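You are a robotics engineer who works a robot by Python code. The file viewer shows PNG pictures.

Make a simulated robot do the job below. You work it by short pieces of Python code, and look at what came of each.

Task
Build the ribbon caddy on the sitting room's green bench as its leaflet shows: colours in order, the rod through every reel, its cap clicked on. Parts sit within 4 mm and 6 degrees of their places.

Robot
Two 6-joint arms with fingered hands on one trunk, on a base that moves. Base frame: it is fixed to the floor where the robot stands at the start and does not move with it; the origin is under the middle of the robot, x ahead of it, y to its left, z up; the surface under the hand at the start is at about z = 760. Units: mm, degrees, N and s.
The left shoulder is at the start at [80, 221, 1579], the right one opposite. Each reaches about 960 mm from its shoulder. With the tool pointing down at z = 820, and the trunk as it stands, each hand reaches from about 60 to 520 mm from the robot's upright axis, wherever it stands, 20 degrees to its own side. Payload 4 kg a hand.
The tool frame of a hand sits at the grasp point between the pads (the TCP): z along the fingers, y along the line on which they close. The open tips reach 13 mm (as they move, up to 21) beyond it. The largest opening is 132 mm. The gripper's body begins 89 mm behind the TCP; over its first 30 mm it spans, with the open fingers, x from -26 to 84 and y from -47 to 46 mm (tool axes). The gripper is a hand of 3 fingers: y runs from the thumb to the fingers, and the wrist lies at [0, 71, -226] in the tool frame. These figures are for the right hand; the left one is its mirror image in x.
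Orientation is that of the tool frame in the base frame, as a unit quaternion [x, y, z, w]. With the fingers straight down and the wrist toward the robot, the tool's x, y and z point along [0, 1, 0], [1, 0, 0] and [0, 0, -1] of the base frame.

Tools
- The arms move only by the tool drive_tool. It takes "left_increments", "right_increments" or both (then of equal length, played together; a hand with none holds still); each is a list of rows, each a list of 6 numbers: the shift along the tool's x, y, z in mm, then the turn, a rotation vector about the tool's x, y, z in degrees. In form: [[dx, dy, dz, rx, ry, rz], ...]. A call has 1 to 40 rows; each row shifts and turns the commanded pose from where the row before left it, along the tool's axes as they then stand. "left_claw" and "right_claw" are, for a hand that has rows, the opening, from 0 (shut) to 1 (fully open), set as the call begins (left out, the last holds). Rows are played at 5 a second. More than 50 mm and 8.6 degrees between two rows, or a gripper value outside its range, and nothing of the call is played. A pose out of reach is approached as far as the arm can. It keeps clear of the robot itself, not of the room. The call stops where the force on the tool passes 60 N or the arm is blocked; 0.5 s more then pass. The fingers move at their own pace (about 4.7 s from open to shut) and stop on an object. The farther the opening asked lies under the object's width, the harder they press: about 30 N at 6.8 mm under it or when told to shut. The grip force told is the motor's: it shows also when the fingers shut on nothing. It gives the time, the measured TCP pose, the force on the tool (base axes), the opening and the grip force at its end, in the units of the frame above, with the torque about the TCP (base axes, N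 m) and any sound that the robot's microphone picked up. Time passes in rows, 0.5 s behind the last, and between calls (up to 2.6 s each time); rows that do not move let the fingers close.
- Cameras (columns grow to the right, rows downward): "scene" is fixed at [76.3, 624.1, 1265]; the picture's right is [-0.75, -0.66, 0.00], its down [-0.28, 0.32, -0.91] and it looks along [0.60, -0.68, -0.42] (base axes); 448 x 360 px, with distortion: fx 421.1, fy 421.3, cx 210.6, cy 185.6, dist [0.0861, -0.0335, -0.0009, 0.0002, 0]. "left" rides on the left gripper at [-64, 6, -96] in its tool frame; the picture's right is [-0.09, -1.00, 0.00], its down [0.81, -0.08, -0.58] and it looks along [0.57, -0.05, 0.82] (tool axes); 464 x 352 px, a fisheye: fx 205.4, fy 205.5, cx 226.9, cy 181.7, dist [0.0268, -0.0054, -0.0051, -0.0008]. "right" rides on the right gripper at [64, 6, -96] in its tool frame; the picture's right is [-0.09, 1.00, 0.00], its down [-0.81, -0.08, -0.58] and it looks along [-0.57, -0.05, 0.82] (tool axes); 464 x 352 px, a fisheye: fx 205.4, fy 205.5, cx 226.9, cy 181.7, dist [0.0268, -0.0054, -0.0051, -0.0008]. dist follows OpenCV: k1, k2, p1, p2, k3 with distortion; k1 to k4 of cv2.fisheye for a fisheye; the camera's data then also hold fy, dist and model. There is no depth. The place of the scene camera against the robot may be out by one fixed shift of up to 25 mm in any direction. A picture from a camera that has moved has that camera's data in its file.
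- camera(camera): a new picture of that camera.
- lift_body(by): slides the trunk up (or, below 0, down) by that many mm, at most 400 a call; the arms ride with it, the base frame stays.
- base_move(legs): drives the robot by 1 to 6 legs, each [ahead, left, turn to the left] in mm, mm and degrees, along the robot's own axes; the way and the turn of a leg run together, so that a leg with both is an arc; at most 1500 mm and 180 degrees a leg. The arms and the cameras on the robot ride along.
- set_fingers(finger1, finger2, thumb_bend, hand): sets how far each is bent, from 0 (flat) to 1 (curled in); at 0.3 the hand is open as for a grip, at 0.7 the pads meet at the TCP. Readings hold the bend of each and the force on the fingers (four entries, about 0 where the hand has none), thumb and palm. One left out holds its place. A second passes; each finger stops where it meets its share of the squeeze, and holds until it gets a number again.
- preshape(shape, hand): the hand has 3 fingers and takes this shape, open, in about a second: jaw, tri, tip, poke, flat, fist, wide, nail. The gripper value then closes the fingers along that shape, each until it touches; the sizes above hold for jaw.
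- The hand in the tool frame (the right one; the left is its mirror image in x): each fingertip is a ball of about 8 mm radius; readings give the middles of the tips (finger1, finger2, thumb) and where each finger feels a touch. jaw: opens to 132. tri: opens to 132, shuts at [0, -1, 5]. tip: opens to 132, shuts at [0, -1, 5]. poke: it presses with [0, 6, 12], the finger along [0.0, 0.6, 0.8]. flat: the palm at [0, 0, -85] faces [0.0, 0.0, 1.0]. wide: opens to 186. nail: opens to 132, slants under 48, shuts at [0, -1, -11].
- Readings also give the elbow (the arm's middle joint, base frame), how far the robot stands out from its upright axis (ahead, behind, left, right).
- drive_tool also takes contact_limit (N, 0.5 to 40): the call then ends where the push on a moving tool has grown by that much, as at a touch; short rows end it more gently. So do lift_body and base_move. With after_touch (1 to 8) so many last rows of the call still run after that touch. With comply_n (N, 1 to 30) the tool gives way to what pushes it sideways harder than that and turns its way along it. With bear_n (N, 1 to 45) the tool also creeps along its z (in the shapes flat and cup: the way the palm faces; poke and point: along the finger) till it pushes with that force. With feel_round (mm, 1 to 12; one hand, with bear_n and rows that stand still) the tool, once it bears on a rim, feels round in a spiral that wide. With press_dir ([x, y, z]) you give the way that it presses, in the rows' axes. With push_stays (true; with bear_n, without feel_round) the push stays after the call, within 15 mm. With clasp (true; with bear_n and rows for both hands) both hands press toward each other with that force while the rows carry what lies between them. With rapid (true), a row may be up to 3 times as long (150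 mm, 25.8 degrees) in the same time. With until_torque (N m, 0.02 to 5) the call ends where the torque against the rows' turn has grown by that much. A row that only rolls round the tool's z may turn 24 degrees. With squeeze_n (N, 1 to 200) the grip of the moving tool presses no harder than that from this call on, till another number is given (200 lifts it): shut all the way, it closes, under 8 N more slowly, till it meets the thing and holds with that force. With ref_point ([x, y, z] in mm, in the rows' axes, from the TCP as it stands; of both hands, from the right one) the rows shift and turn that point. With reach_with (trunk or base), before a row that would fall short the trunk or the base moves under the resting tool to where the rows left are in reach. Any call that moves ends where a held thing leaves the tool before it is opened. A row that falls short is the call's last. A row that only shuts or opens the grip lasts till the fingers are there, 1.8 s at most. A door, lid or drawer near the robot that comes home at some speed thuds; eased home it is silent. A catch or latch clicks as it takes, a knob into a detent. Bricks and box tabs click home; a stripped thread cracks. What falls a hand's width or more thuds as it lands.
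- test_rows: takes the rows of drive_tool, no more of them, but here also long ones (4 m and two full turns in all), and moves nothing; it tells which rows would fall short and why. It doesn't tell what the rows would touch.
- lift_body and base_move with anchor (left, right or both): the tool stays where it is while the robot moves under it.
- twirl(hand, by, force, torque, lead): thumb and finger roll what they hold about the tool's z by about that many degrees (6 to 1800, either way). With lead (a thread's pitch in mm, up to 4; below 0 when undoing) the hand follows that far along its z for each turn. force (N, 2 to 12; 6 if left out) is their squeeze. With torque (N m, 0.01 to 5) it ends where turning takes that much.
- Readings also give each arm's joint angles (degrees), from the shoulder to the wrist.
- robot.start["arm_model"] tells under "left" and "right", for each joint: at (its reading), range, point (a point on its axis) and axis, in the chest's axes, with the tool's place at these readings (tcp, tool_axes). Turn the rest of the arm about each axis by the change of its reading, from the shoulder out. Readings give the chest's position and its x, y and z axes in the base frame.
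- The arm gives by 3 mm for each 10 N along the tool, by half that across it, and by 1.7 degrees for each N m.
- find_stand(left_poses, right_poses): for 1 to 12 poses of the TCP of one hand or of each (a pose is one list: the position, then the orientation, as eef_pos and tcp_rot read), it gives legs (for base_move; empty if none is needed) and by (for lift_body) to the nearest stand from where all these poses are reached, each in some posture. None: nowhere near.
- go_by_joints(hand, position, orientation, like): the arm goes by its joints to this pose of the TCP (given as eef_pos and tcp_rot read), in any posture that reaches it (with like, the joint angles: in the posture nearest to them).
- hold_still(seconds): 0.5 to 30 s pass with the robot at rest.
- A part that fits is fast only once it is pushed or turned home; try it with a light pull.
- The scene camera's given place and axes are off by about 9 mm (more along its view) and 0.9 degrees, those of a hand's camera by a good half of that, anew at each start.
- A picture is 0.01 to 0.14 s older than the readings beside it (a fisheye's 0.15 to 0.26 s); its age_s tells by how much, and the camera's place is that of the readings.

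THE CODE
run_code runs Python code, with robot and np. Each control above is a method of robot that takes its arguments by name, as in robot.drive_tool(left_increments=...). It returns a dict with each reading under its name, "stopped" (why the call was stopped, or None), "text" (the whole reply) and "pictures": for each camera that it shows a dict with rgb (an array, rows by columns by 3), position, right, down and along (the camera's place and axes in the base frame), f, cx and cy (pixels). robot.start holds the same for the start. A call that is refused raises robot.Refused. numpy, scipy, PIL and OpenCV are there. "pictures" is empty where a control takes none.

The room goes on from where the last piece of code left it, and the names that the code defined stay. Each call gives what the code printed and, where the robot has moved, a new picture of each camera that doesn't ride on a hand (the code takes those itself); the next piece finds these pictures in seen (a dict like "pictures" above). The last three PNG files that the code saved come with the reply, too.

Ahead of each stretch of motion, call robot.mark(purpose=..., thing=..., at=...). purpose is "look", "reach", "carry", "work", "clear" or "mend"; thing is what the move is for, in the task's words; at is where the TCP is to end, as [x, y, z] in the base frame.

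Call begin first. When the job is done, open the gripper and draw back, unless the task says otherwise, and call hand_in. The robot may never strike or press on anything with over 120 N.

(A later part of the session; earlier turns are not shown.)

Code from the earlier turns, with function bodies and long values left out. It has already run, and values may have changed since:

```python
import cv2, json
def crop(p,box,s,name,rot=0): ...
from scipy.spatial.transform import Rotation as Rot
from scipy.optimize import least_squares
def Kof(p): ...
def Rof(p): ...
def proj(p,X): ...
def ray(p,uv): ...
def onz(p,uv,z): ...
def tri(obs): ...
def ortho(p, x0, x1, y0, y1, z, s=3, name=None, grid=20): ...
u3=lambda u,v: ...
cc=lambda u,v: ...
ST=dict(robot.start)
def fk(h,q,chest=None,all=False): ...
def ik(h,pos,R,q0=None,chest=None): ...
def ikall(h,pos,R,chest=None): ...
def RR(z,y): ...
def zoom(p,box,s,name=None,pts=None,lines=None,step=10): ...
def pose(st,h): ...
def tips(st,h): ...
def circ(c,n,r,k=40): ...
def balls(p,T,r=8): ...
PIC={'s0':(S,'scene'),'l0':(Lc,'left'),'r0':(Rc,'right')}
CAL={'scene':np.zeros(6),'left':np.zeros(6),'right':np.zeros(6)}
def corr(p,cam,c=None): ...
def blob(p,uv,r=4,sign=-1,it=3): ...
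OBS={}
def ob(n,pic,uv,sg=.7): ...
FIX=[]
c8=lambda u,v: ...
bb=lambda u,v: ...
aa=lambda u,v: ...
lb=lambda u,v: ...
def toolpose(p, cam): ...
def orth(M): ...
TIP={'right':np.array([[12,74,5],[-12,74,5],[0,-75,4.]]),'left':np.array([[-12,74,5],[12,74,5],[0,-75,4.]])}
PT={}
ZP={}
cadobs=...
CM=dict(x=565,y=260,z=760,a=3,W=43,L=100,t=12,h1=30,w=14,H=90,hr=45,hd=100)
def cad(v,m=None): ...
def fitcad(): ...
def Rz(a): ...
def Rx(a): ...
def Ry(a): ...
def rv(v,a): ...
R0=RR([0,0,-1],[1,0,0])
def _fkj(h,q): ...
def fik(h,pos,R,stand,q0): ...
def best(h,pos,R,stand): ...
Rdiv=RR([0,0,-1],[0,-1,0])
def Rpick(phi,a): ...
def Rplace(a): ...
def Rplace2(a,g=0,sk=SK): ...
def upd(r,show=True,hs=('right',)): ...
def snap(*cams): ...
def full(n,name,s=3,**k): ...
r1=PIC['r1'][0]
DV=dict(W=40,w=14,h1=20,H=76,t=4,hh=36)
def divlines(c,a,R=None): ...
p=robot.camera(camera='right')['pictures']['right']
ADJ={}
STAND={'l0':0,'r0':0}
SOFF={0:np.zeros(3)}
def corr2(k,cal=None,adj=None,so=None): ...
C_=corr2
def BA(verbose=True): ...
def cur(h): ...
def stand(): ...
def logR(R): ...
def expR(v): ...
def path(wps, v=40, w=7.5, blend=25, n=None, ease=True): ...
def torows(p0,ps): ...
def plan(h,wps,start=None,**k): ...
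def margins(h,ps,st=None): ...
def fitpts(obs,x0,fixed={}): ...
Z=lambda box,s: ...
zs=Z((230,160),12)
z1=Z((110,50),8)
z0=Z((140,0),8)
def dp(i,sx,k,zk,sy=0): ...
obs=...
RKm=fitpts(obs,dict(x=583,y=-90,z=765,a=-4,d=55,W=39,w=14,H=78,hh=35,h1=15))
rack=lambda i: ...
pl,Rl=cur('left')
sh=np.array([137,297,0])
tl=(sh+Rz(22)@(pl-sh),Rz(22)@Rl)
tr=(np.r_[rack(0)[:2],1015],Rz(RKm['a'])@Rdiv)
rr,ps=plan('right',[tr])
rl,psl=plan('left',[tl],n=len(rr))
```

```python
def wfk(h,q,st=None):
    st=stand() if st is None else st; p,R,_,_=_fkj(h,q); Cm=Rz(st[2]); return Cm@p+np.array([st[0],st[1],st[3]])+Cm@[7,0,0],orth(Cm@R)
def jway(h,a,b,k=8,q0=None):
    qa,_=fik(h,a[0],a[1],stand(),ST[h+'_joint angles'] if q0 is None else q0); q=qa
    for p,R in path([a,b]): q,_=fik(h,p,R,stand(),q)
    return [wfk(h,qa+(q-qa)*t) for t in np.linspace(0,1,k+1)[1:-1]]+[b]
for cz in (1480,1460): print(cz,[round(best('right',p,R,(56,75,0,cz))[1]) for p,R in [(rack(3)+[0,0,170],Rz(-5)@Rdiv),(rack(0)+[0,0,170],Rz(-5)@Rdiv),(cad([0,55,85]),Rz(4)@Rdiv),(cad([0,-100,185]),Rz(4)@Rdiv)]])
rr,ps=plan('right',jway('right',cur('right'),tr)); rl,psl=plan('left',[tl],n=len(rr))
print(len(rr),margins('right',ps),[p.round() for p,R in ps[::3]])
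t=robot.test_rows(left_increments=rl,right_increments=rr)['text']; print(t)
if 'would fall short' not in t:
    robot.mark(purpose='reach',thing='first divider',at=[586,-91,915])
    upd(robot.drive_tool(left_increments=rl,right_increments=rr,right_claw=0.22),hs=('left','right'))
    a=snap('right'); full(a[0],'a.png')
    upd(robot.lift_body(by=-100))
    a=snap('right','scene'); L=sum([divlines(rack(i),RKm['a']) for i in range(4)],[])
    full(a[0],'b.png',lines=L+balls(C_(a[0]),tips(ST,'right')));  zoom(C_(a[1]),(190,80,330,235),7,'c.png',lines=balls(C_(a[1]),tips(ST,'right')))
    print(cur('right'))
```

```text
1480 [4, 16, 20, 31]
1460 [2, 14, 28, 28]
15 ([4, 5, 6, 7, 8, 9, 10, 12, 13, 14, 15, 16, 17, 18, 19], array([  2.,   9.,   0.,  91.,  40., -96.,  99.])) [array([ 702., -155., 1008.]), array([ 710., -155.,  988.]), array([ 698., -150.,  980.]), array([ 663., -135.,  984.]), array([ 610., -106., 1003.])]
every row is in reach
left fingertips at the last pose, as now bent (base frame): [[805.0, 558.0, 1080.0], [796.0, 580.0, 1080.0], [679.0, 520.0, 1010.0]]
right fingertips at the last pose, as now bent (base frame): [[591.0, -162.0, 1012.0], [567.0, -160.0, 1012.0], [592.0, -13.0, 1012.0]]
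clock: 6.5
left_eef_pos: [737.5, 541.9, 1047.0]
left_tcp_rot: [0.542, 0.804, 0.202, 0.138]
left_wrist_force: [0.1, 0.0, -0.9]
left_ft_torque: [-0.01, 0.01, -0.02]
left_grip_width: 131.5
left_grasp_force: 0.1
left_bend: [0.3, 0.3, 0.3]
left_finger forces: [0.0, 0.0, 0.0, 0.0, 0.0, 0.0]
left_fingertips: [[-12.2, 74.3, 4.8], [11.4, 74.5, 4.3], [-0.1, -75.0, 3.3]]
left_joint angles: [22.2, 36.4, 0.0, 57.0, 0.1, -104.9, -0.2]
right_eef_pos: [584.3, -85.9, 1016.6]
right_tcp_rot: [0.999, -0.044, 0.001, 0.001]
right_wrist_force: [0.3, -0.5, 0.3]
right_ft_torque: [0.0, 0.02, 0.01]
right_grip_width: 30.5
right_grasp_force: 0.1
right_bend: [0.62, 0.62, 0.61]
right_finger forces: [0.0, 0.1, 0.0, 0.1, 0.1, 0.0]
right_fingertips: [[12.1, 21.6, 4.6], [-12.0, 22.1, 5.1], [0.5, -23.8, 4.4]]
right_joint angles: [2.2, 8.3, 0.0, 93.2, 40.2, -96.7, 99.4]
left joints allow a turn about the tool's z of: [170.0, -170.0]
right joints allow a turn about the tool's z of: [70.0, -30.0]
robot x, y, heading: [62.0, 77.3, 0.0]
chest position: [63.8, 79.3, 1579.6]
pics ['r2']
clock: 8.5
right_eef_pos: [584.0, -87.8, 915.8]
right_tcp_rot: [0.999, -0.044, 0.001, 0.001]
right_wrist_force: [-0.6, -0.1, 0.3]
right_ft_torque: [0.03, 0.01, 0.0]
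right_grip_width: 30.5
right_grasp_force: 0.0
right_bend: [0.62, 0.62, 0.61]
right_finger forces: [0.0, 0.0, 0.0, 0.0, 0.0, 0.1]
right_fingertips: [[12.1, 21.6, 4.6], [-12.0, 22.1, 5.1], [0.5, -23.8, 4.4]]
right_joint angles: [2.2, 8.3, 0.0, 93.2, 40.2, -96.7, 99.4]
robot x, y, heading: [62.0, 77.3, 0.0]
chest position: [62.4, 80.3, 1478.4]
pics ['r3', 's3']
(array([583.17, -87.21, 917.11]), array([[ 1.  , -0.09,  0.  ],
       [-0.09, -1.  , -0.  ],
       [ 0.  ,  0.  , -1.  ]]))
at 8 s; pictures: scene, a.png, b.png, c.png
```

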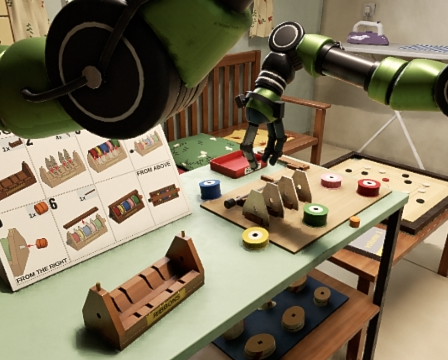

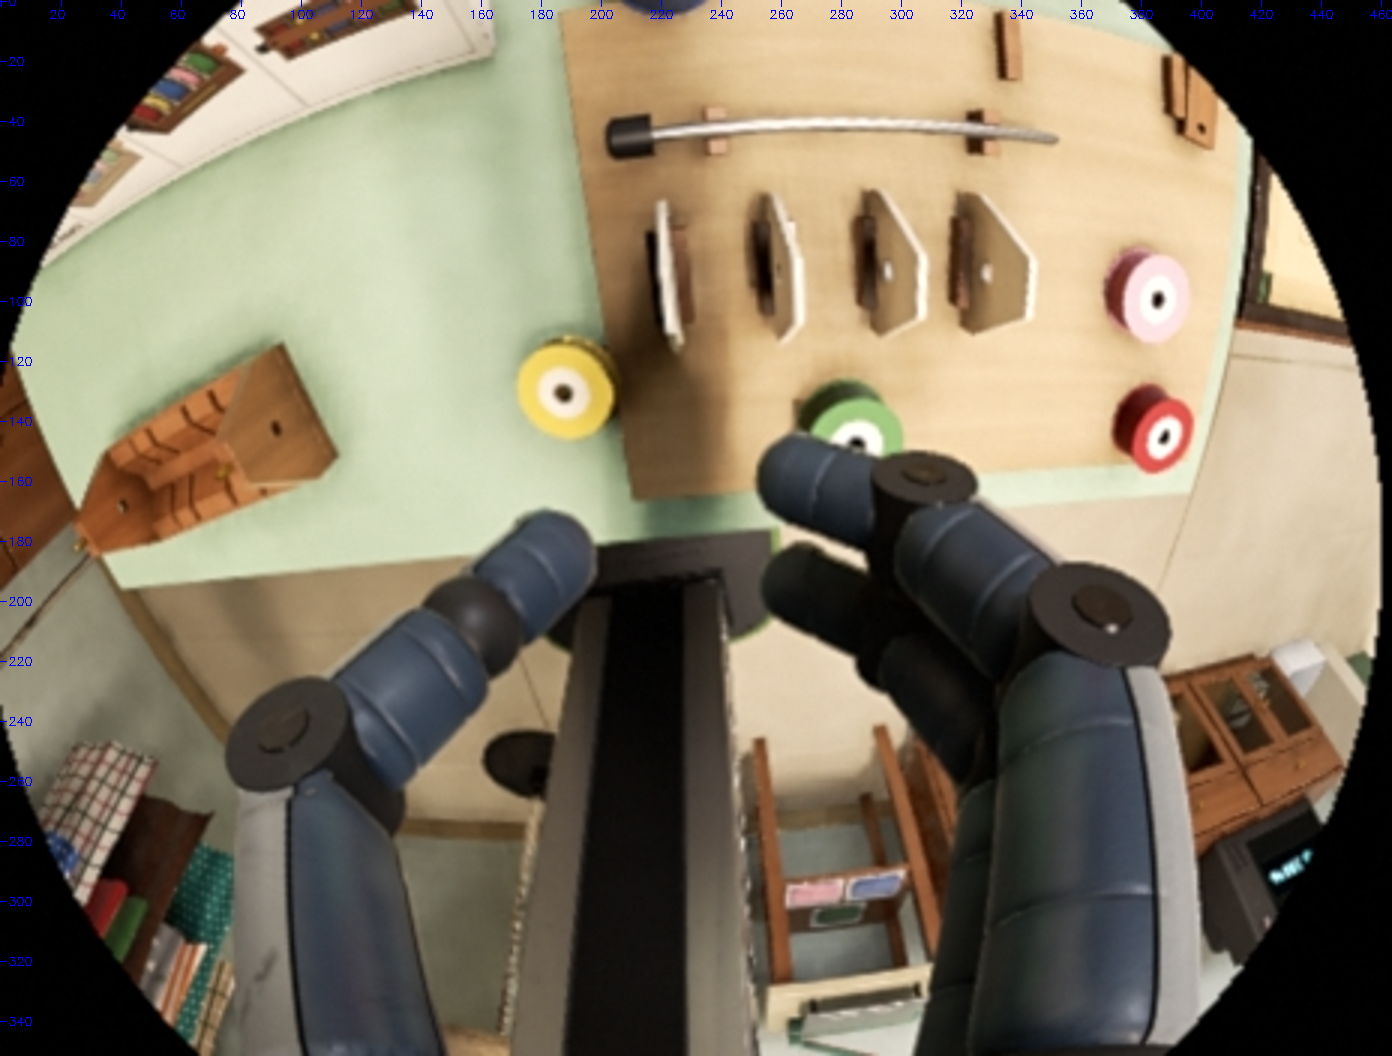

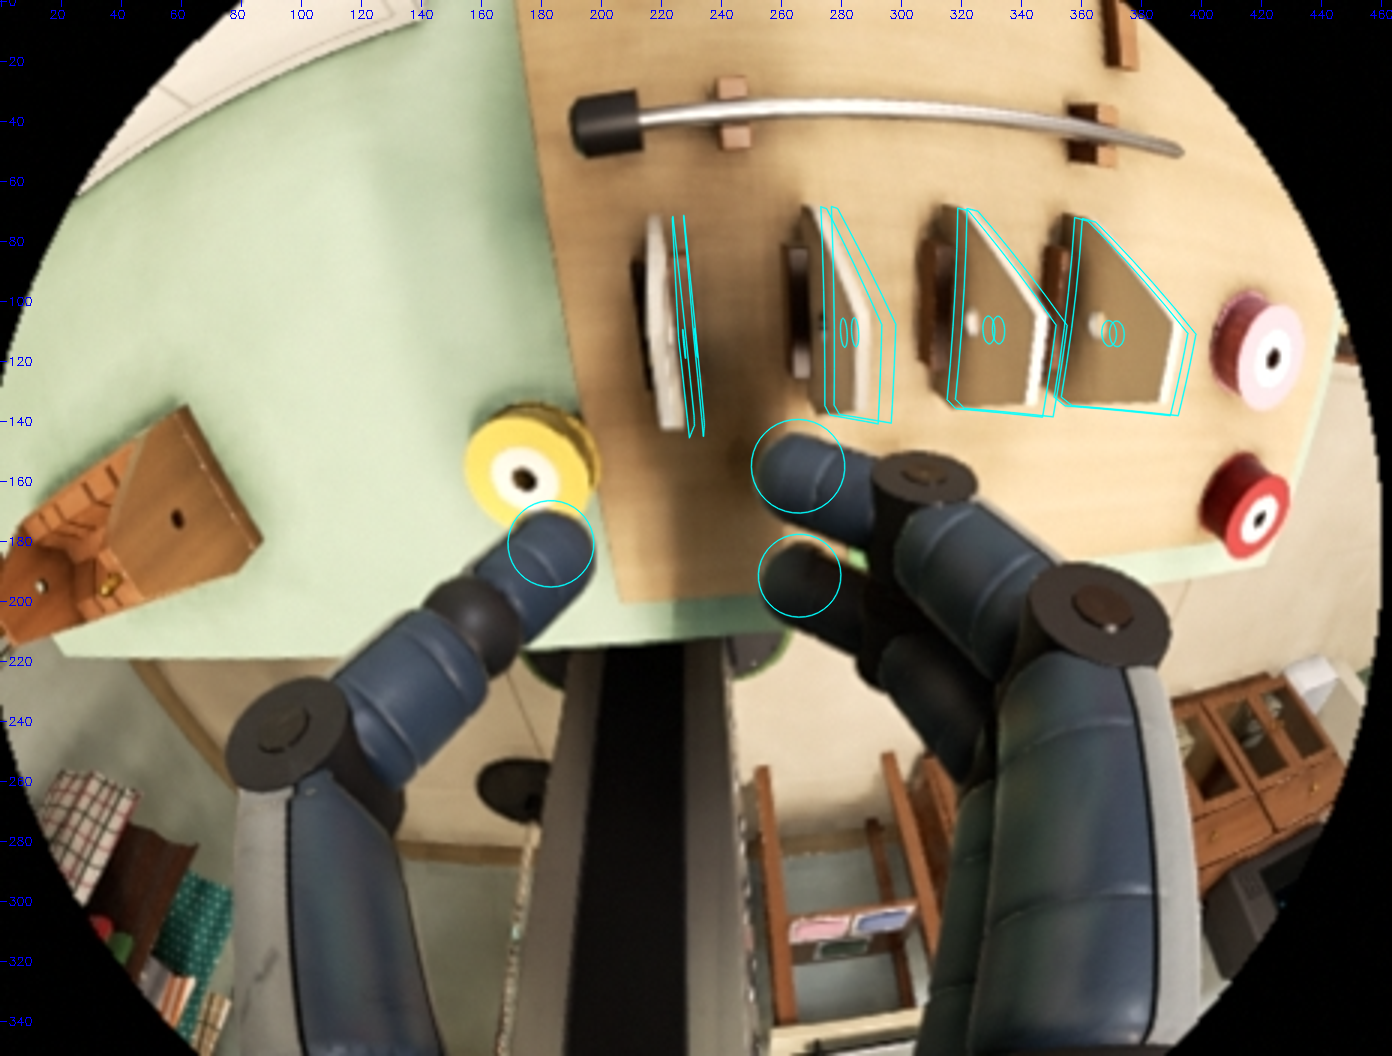

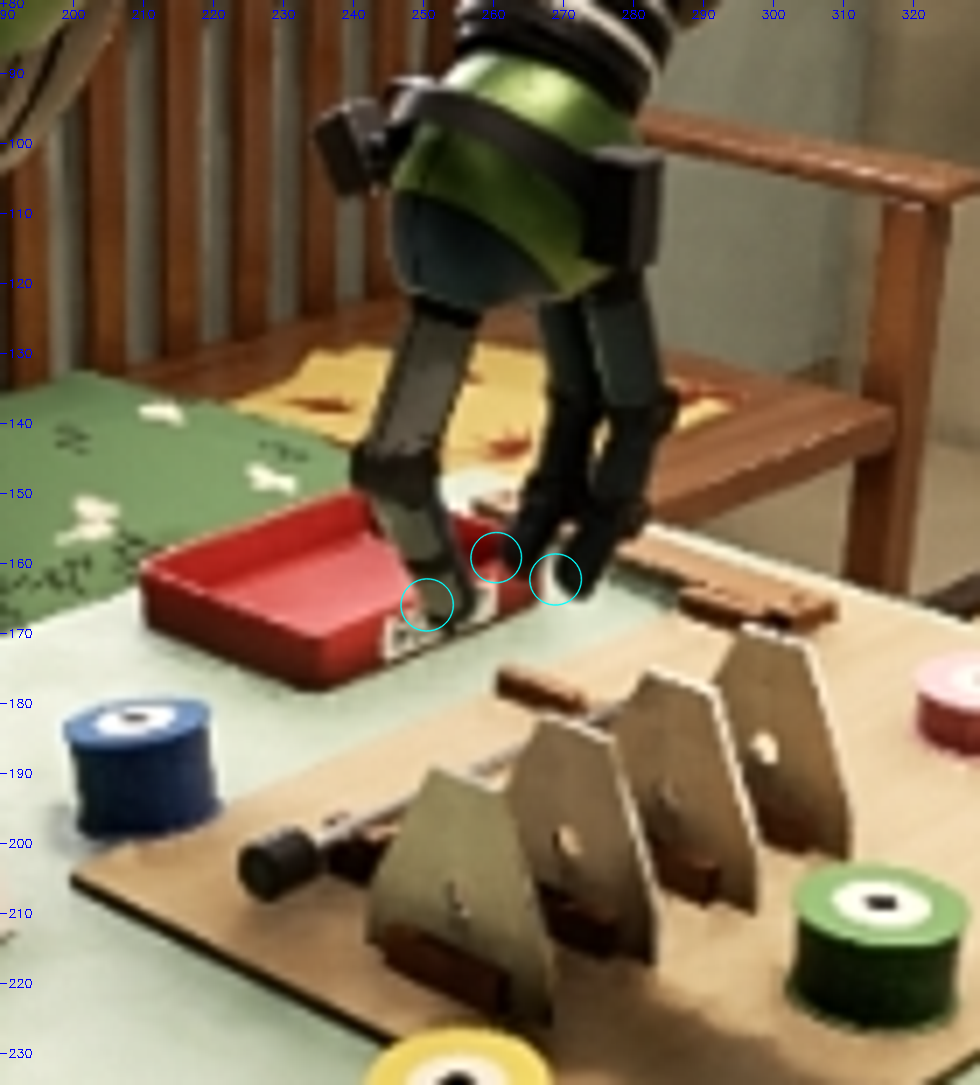

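```python
r2=PIC['r2'][0]; r3=PIC['r3'][0]
for n,uv in [('red',(1164,437)),('pink',(1158,299)),('yellow',(564,393))]: ob(n,'r2',blob(r2,u3(*uv),5),.3)
for n,uv in [('red',(1260,520)),('pink',(1273,358)),('yellow',(525,480))]: ob(n,'r3',blob(r3,u3(*uv),5.5),.3)
ob('hnear','r2',blob(r2,u3(1201,129),2.5),.4)
ob('bc','r2',u3(633,499)); ob('bc','r3',u3(620,603)); ob('bc2','r2',u3(560,13))
ob('dh4','r2',u3(987,273),.5); ob('dh4','r3',u3(1098,325),.5)
ob('dowL','r2',u3(76,547),.8); ob('dowR','r2',u3(218,477),.8); ob('dowR','r3',u3(101,591),.8)
ob('holeRo','r2',blob(r2,u3(277,429),3.5),.3); ob('holeRo','r3',blob(r3,u3(177,519),4),.3)
ob('cnr','r2',u3(339,455)); ob('cnr','r3',u3(264,540)); ob('cnr','s0',c8(1075,512))
ob('cfr','r2',u3(282,343)); ob('cfr','r3',u3(187,404)); ob('cfr','l0',bb(858,535),1); ob('cfr','l1',u3(1249,186),1)
FIX0=list(FIX)
for i,a in enumerate(FIX0): FIX[i]=(a[0],a[1],a[2],3 if a[0]!='s0' else 1)
for t,uv in zip(TIP['right']*0+np.array(ST['right_fingertips']),[(263.3,159.3),(271.5,162.5),(253.3,166.3)]):
    p,R=toolpose(r3,'right'); FIX.append(('s3',p+R@t,uv,.8))
BA()
```

```text
scene [-8.93  2.13 24.64  0.01 -0.82 -0.04] +- [4.12 3.99 2.61 0.25 0.24 0.18]
left [-5.34  1.99 -6.64  0.04 -0.37  0.16] +- [1.72 1.27 1.54 0.33 0.34 0.23]
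right [ 4.65 -5.16  8.41  0.21 -0.5   0.57] +- [0.95 0.93 1.02 0.16 0.19 0.21]
rms 0.5001306642161305 {0: array([-1.67, -2.89, -0.02])}
  out r3 red [-0.85 -0.38]
r0 [-0.29 -0.05  0.71  0.03 -0.04 -0.03]
r1 [ 0.43 -0.6  -0.96 -0.01  0.03  0.02]
r2 [ 0.07  0.71 -0.23 -0.06  0.03  0.02]
r3 [ 0.64 -0.33  0.32  0.05  0.    0.  ]
l0 [ 0.06  0.21  0.04 -0.02  0.   -0.  ]
l1 [-0.2  -0.1  -0.03  0.02 -0.01  0.01]
green [ 487.01 -171.57  802.37] [1.01 1.15 1.34]
red [ 460.74 -393.12  799.09] [1.61 2.02 1.67]
pink [ 553.61 -375.88  792.36] [1.44 1.85 1.76]
blue [ 761.65 -117.86  800.6 ] [0.86 0.88 1.75]
cap [ 419.63 -227.15  778.36] [1.61 1.77 1.96]
bc [456.02 -35.96 766.29] [1.29 1.3  1.64]
hfar [ 843.99 -470.47  770.33] [2.89 4.52 4.24]
dowR [572.21 163.84 860.48] [1.33 1.34 1.32]
s4n [531.74 205.17 792.79] [1.8  1.57 1.87]
s3n [529.96 235.56 792.46] [1.83 1.51 1.81]
s2n [526.62 281.26 791.77] [1.96 1.51 1.8 ]
s1n [524.6  307.55 791.62] [2.06 1.54 1.81]
s4f [608.75 209.52 792.23] [1.59 1.39 1.83]
s3f [607.04 240.71 792.18] [1.66 1.4  1.81]
s2f [604.25 286.36 792.05] [1.78 1.44 1.79]
lf1 [817.59 179.59 885.8 ] [1.98 1.46 2.24]
lf2 [826.82 279.09 884.85] [1.7  1.41 1.94]
lf3 [791.49 319.92 818.7 ] [1.78 1.56 2.01]
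lf4 [766.94 393.73 764.54] [2.15 1.79 2.18]
lf5 [770.38  75.25 822.91] [1.85 1.88 2.62]
lf6 [752.86 184.53 772.25] [1.63 1.54 2.31]
lf7 [ 889.31  164.75 1020.36] [3.43 1.57 1.98]
yellow [540.36 -17.14 782.79] [0.86 0.88 1.24]
hnear [ 663.07 -425.1   780.01] [1.68 3.73 3.92]
bc2 [743.11 -61.95 765.65] [1.3  1.15 3.05]
k1 [ 708.17 -930.68  461.59] [ 4.19 25.21 19.97]
k2 [  546.74 -1068.42   446.12] [ 7.2  38.19 26.49]
k3 [  486.7  -1116.08   443.93] [10.02 44.37 29.39]
k4 [  761.4  -1004.81   444.72] [ 5.18 29.12 21.67]
k5 [  761.27 -1075.64   449.68] [ 5.53 33.92 23.19]
dowL [561.33 348.88 860.44] [2.04 1.52 1.56]
dh4 [ 576.37 -249.83  801.72] [1.08 1.27 1.69]
holeRo [572.69 156.36 805.78] [1.54 3.4  3.21]
cnr [529.36 154.41 761.13] [1.48 1.49 1.54]
cfr [615.55 161.16 759.96] [1.42 1.74 2.27]
at 8 s; pictures: none, as the robot has not moved
```

```python
def intool(k):
    p,cam=PIC[k]; q=corr(p,cam); t,R=toolpose(p,cam); q['position']=R.T@(q['position']-t)
    for a in('right','down','along'): q[a]=R.T@q[a]
    return q
def onplane(p,uv,n,d):
    r=ray(p,uv); n=np.array(n,float); return p['position']+r*(d-n@p['position'])/(r@n)
q=intool('r3'); print(q['position'])
for n,uv,x in [('f1 tip',(800,477),12),('f1 dist',(925,477),20),('f1 kn',(1100,610),22),('f2 tip',(800,583),-12),('th tip',(552,553),0),('th dist',(475,625),0),('th kn',(285,732),11)]: print(n,onplane(q,u3(*uv),[1,0,0],x))
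zoom(C_('r3'),(200,55,410,150),7,'a.png'); zoom(C_('r2'),(205,55,355,125),10,'b.png')
```

```text
[ 62.93  10.58 -86.15]
f1 tip [12.   25.09  4.22]
f1 dist [ 20.    40.62 -12.7 ]
f1 kn [ 22.    49.7  -45.51]
f2 tip [-12.    25.35   5.62]
th tip [  0.   -20.5    5.67]
th dist [  0.   -30.69 -13.34]
th kn [ 11.   -46.34 -45.44]
at 8 s; pictures: a.png, b.png
```

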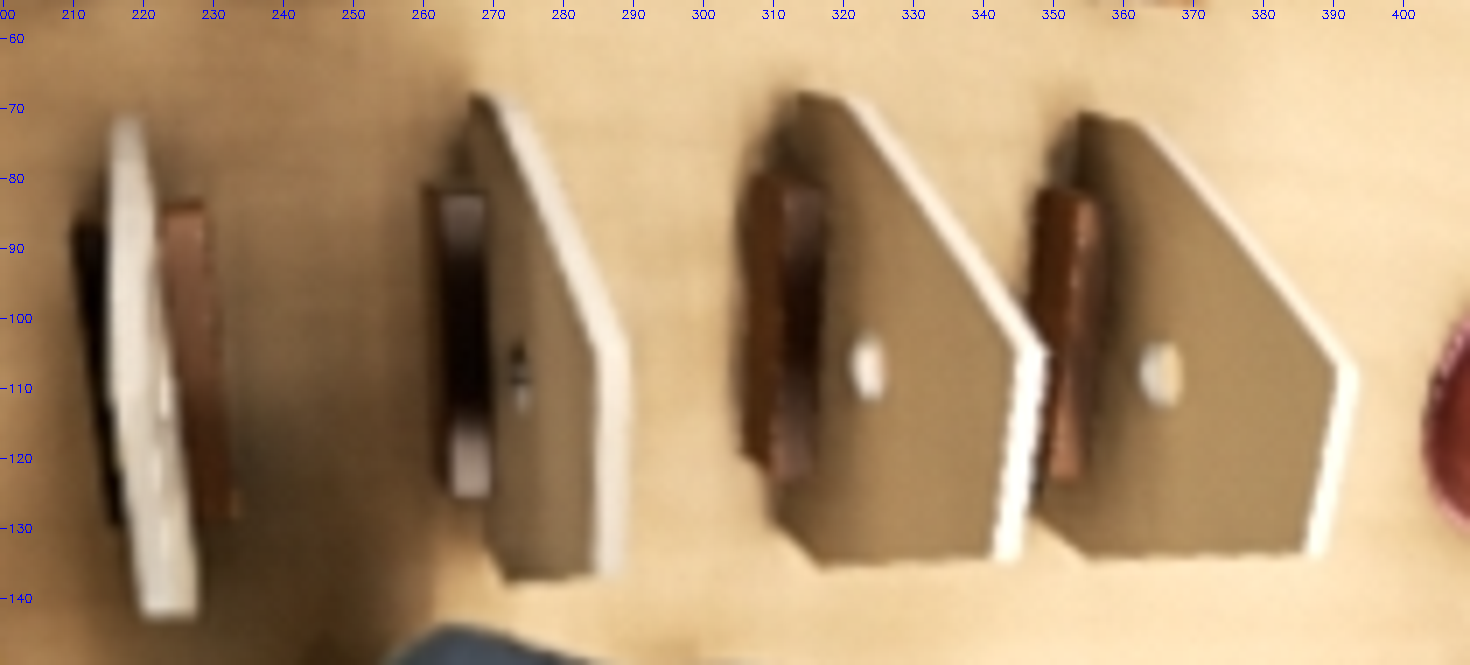

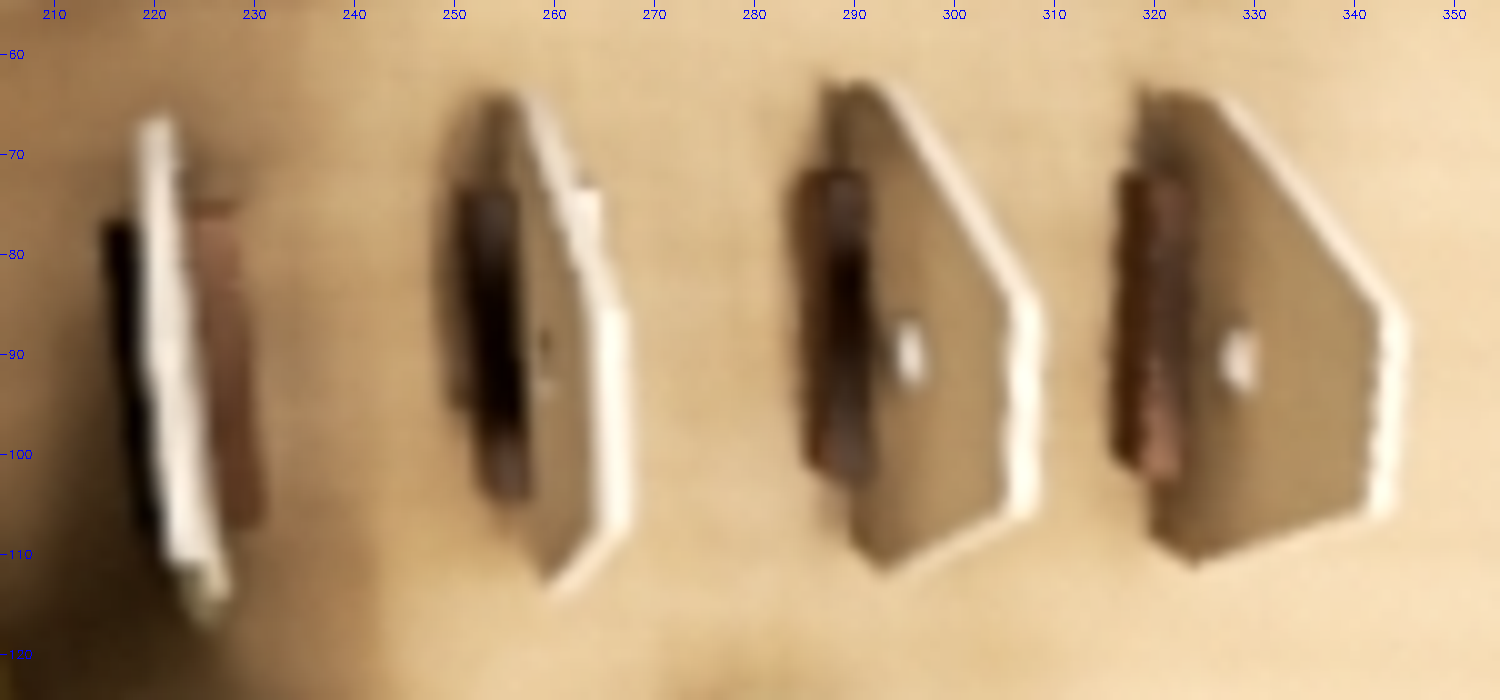

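```python
for i,a in enumerate(FIX0): FIX[i]=(a[0],a[1],a[2],1.2 if a[0]!='s0' else 1)
p,R=toolpose(r3,'right')
for t,uv in zip(np.array(ST['right_fingertips']),[(801,477),(801,583),(553,553)]): FIX.append(('r3',p+R@t,u3(*uv),1.0))
import inspect
STAND['r1']=1; STAND['l1']=1; SOFF[1]=np.zeros(3)
BA(False); print(ADJ)
def ttrue(k):
    # tool pose implied by the adjusted picture k
    q=C_(k); t=intool(k); R=orth(Rof(q).T@Rof(t)); return q['position']-R@t['position'],R
z3=Z((200,55),7); z2=Z((205,55),10)
obs2=obs+[('r3',z3(168,617),dp(0,-1,'w','H')),('r3',z3(126,117),dp(0,1,'W','h1')),('r3',z3(608,577),dp(1,-1,'w','H')),('r3',z3(612,345),dp(1,1,'w','H')),('r3',z3(505,97),dp(1,1,'W','h1')),('r3',z3(470,91),dp(1,1,'W',None,1)),('r3',z3(505,586),dp(1,-1,'W','h1',1)),
('r3',z3(1006,563),dp(2,-1,'w','H')),('r3',z3(1031,347),dp(2,1,'w','H')),('r3',z3(852,99),dp(2,1,'W','h1')),('r3',z3(799,90),dp(2,1,'W',None,1)),('r3',z3(821,571),dp(2,-1,'W','h1',1)),('r3',z3(868,368),dp(2,0,'W','hh',1)),
('r3',z3(1313,556),dp(3,-1,'w','H')),('r3',z3(1347,368),dp(3,1,'w','H')),('r3',z3(1141,122),dp(3,1,'W','h1')),('r3',z3(1080,112),dp(3,1,'W',None,1)),('r3',z3(1087,563),dp(3,-1,'W','h1',1)),('r3',z3(1161,373),dp(3,0,'W','hh',1)),
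('r2',z2(188,562),dp(0,-1,'w','H')),('r2',z2(155,116),dp(0,1,'W','h1')),('r2',z2(613,533),dp(1,-1,'w','H')),('r2',z2(610,307),dp(1,1,'w','H')),('r2',z2(1022,515),dp(2,-1,'w','H')),('r2',z2(1025,297),dp(2,1,'w','H')),('r2',z2(1380,514),dp(3,-1,'w','H')),('r2',z2(1394,314),dp(3,1,'w','H')),('r2',z2(884,576),dp(2,-1,'W','h1',1)),('r2',z2(1196,568),dp(3,-1,'W','h1',1))]
RKm=fitpts(obs2,RKm); DV.update({k:RKm[k] for k in('W','w','H','hh','h1')})
cadobs+=[('r2',OBS['holeRo']['r2'][:2],lambda m:(0,-m['L'],m['hr'])),('r3',OBS['holeRo']['r3'][:2],lambda m:(0,-m['L'],m['hr']))]+[(k,OBS['cnr'][k][:2],lambda m:(-m['W'],-m['L'],0)) for k in('r2','r3')]+[(k,OBS['cfr'][k][:2],lambda m:(m['W'],-m['L'],0)) for k in('r2','r3')]
fitcad()
icad=lambda X:(np.asarray(X)-[CM['x'],CM['y'],CM['z']])@Rz(CM['a'])
for n in PT:
    if n[0]=='s' and n[1].isdigit(): print(n,icad(PT[n]))
print(ttrue('r3'),cur('right')[0])
print('top near corner',onz(C_('r3'),z3(168,617),RKm['z']+RKm['H']),dp(0,-1,'w','H')(RKm), np.linalg.norm(np.diff(onz(C_('r3'),[z3(139,612),z3(197,612)],RKm['z']+RKm['H']),axis=0)))
```

```text
scene [-7.94  0.47 18.06 -0.18 -1.   -0.27] +- [3.69 3.98 2.99 0.26 0.22 0.18]
left [-5.78  1.81 -7.98 -0.06 -0.07  0.35] +- [1.15 0.85 0.94 0.31 0.31 0.2 ]
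right [ 0.93 -5.02  8.04  0.02 -0.29  0.43] +- [0.49 0.42 0.63 0.16 0.17 0.17]
rms 0.49082030081009853 {0: array([ 0.24, -0.62,  0.1 ]), 1: array([3.  , 3.61, 0.14])}
  out r3 red [-0.91 -0.45]
{'r0': array([ 0.11, -0.16,  0.42,  0.03, -0.02, -0.01]), 'r1': array([ 0.2 , -0.24, -0.69, -0.03, -0.  ,  0.01]), 'l0': array([-0.11,  0.45,  0.13, -0.04, -0.01, -0.  ]), 'l1': array([ 0.04, -0.21, -0.23,  0.03,  0.01,  0.01]), 'r2': array([ 0.08,  0.73, -0.33, -0.05,  0.03,  0.03]), 'r3': array([ 0.79, -0.25,  0.59,  0.05,  0.  ,  0.  ])}
{'x': 590.7, 'y': -85.1, 'z': 768.9, 'a': -4.9, 'd': 54.8, 'W': 39.9, 'w': 14.6, 'H': 75.3, 'hh': 32.1, 'h1': 17.3} rms 0.64
{'x': 564.5, 'y': 260.2, 'z': 761.0, 'a': 4.0, 'W': 43.3, 'L': 99.6, 't': 11.9, 'h1': 31.6, 'w': 14.4, 'H': 87.1, 'hr': 44.0, 'hd': 99.7} 0.29089394109412564
s4n [-38.04 -49.01  31.54]
s3n [-37.85 -18.37  31.25]
s2n [-38.21  27.77  30.62]
s1n [-38.52  54.31  30.51]
s4f [ 39.67 -49.77  30.51]
s3f [ 39.99 -18.32  30.48]
s2f [40.19 27.73 30.42]
(array([582.96, -87.99, 916.43]), array([[ 1.  , -0.09,  0.01],
       [-0.09, -1.  , -0.  ],
       [ 0.01,  0.  , -1.  ]])) [583.17 -87.21 917.11]
top near corner [575.9  -84.38 844.25] [576.14 -83.84 844.25] 6.965851202352228
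at 8 s; pictures: none, as the robot has not moved
```

```python
def go(h,wps,start=None,v=40,w=7.5,blend=25,ease=True,still=0,show=True,check=True,**k):
    rows,ps=plan(h,wps,start,v=v,w=w,blend=blend,ease=ease); rows+=[[0]*6]*still
    if check:
        t=robot.test_rows(**{h+'_increments':rows})['text']
        if 'fall short' in t: print(t,margins(h,ps)); raise RuntimeError('short')
    return upd(robot.drive_tool(**{h+'_increments':rows},**k),show,hs=(h,))
def grip(h,c,n=1,show=True,**k):
    return upd(robot.drive_tool(**{h+'_increments':[[0]*6]*n,h+'_claw':c},**k),show,hs=(h,))
Rr=Rz(RKm['a'])@Rdiv
g=rack(0)+[0,0,RKm['H']-2]
robot.mark(purpose='reach',thing='first divider',at=g.tolist())
go('right',[(g+[0,0,30],Rr),(g,Rr)],v=22,show=False)
a=snap('right'); full(a[0],'a.png',2,lines=divlines(rack(0),RKm['a'])); print(cur('right')[0],g,ST['right_wrist_force'])
grip('right',0,2,squeeze_n=15)
a=snap('right','scene'); full(a[0],'b.png',3); zoom(C_(a[1]),(210,130,330,245),8,'c.png',lines=balls(C_(a[1]),tips(ST,'right')))
```

```text
pics ['r4']
[590.81 -84.55 843.03] [590.66 -85.08 842.25] [0.1, 0.4, -0.3]
clock: 12.3
right_eef_pos: [590.5, -85.1, 842.0]
right_tcp_rot: [0.999, -0.044, -0.003, 0.003]
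right_wrist_force: [-0.8, -0.4, 0.1]
right_mean force: [-0.09, -0.02, 0.12]
right_ft_torque: [0.0, 0.01, -0.02]
right_grip_width: 2.9
right_grasp_force: 14.9
right_bend: [0.69, 0.69, 0.72]
right_finger forces: [6.5, 6.3, 0.1, 0.0, 12.7, 0.0]
right_fingertips: [[12.4, 10.0, 3.3], [-12.4, 9.9, 3.7], [0.6, -5.7, 2.4]]
right_touch: [[11.1, 3.8, 3.4], [-11.7, 4.4, 4.2], [-0.4, 0.1, 3.2]]
right_joint angles: [1.7, 9.8, 0.0, 78.8, 39.8, -86.9, 91.8]
right joints allow a turn about the tool's z of: [70.0, -60.0]
robot x, y, heading: [62.0, 77.3, 0.0]
chest position: [62.8, 80.4, 1478.4]
pics ['r5', 's5']
at 12 s; pictures: scene, a.png, b.png, c.png
```

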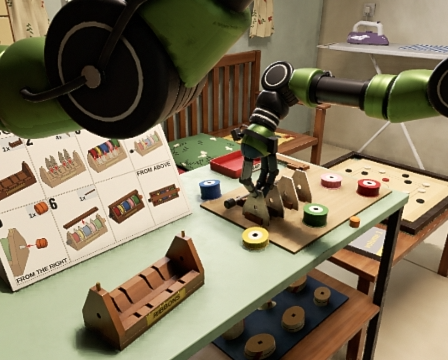

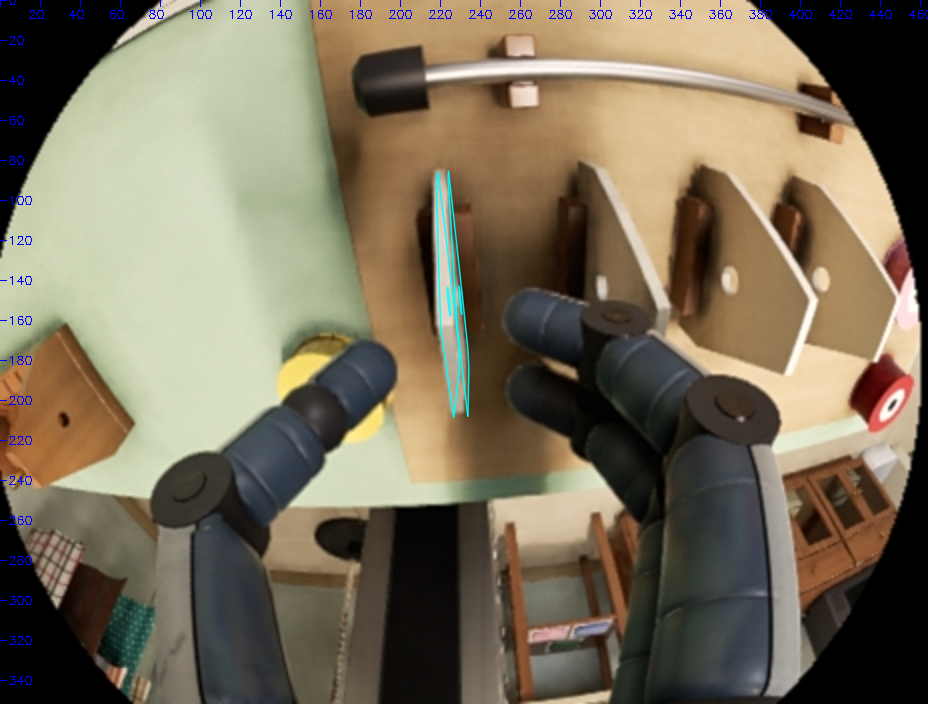

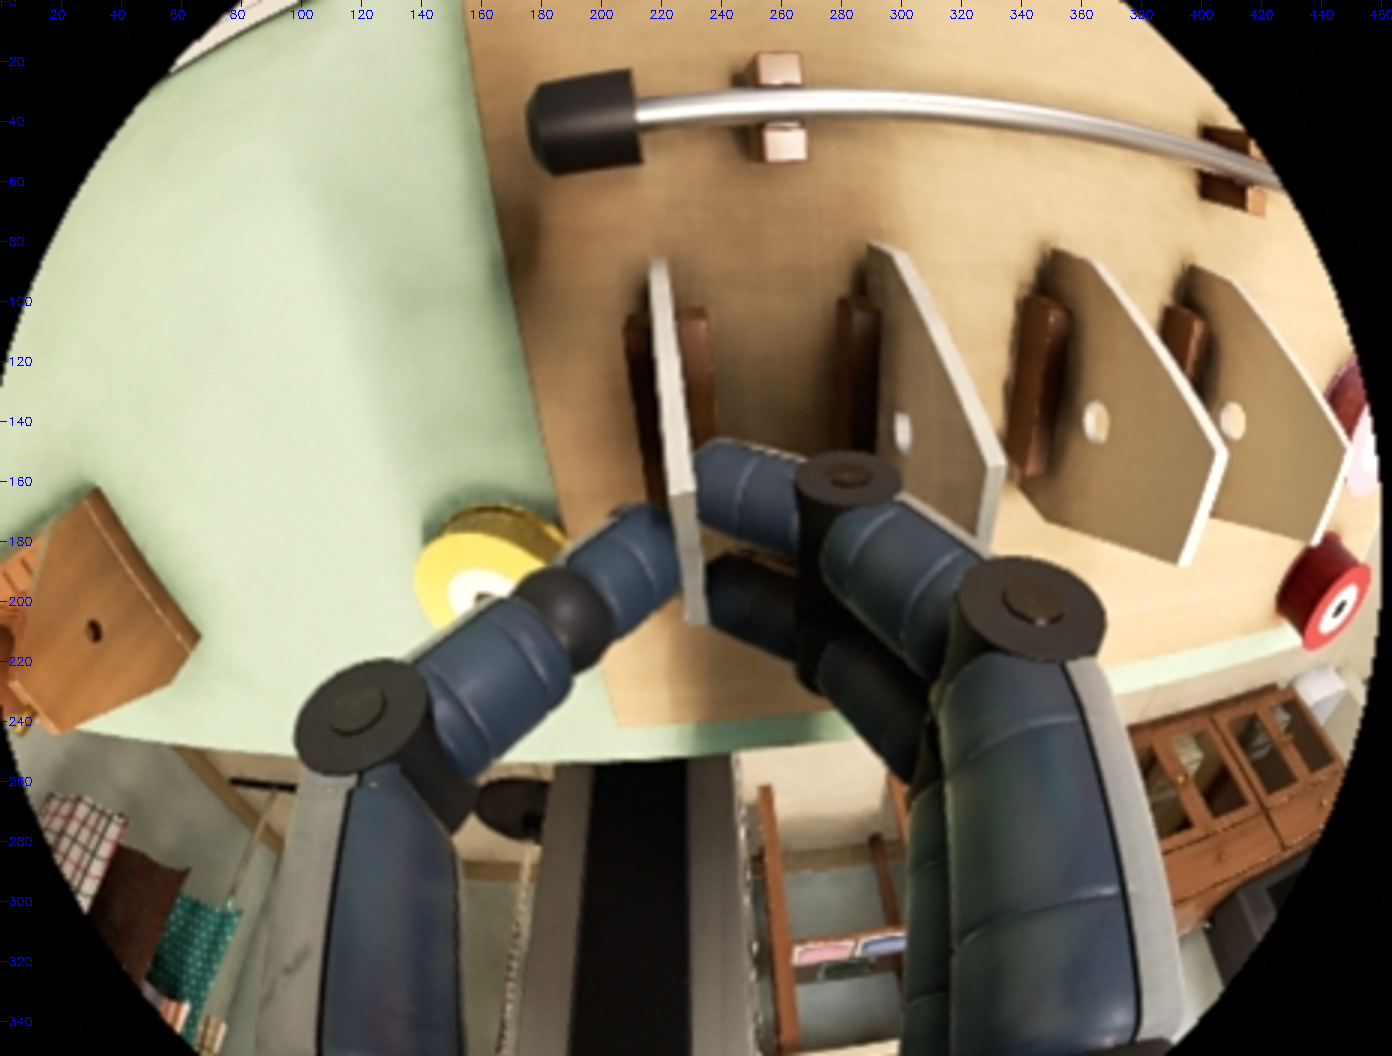

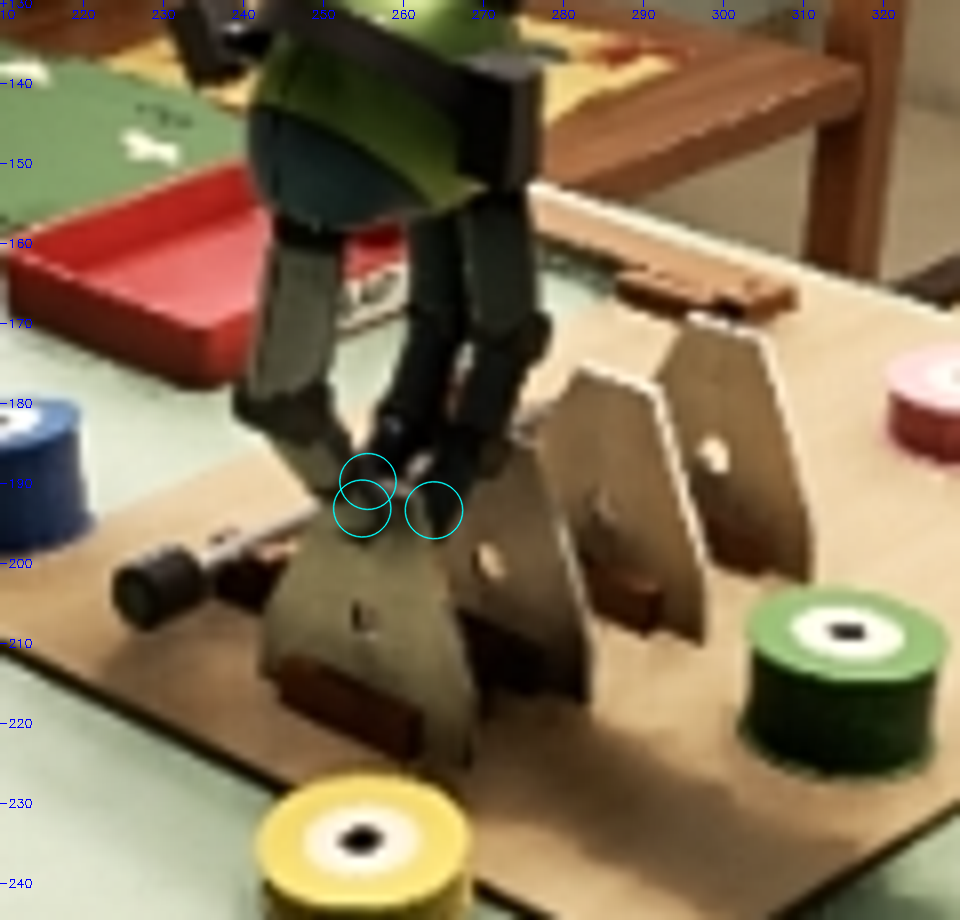

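```python
SL=[54.4,27.75,-18.35,-49.4]
def seg(*P,k=8): return np.concatenate([np.linspace(P[i],P[i+1],k) for i in range(len(P)-1)])
def cadlines(slots=True):
    m=CM; L=[]
    for y in (m['L'],m['L']-m['t'],-m['L'],-m['L']+m['t']):
        L.append(cad(seg([-m['W'],y,0],[-m['W'],y,m['h1']],[-m['w'],y,m['H']],[m['w'],y,m['H']],[m['W'],y,m['h1']],[m['W'],y,0])))
        L.append(cad(circ([0,y,m['hr']],[0,1,0],4)))
    for s in(-1,1): L.append(cad(circ([0,s*(m['L']-m['t']/2),m['hd']],[0,0,1],3)))
    if slots:
        for y in SL:
            for s in(-1,1): L.append(cad(seg([s*27,y-2.7,m['h1']],[s*40,y-2.7,m['h1']],[s*40,y+2.7,m['h1']],[s*27,y+2.7,m['h1']])))
    return L
Rs=Rz(CM['a'])@Rdiv
hov=cad([0,SL[0]+2,CM['h1']+12+73.3])
p,R=cur('right')
robot.mark(purpose='carry',thing='first divider',at=cad([0,SL[0]+2,95]).tolist())
go('right',[(p+[0,0,45],R),(cad([0,-170,190]),Rs),(cad([0,-55,190]),Rs),(hov+[0,0,35],Rs),(hov,Rs)],blend=30)
a=snap('right','scene'); full(a[0],'a.png',3); full(a[0],'b.png',3,lines=cadlines()); zoom(C_(a[1]),(70,200,220,360),7,'c.png',lines=cadlines(False)); print(cur('right'),hov)
```

```text
clock: 15.9
right_eef_pos: [562.4, 316.2, 879.0]
right_tcp_rot: [0.999, 0.036, -0.002, 0.002]
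right_wrist_force: [0.5, 0.4, -0.4]
right_ft_torque: [-0.02, 0.01, 0.0]
right_grip_width: 1.8
right_grasp_force: 15.5
right_bend: [0.69, 0.69, 0.71]
right_finger forces: [6.5, 6.3, 0.1, 0.1, 12.8, 0.0]
right_fingertips: [[12.2, 8.8, 5.0], [-12.4, 9.9, 3.7], [0.6, -5.7, 2.4]]
right_touch: [[11.0, 4.8, 3.7], [-11.3, 3.8, 3.3], [-0.1, -0.7, 4.3]]
right_joint angles: [-42.3, 33.8, 0.0, 48.7, 35.4, -60.4, 116.5]
right joints allow a turn about the tool's z of: [40.0, -30.0]
robot x, y, heading: [62.0, 77.3, 0.0]
chest position: [63.4, 82.3, 1478.5]
pics ['r6', 's6']
(array([561.77, 316.47, 879.  ]), array([[ 1.  ,  0.07, -0.  ],
       [ 0.07, -1.  , -0.  ],
       [-0.  ,  0.  , -1.  ]])) [560.61 316.51 877.84]
at 16 s; pictures: scene, a.png, b.png, c.png
```

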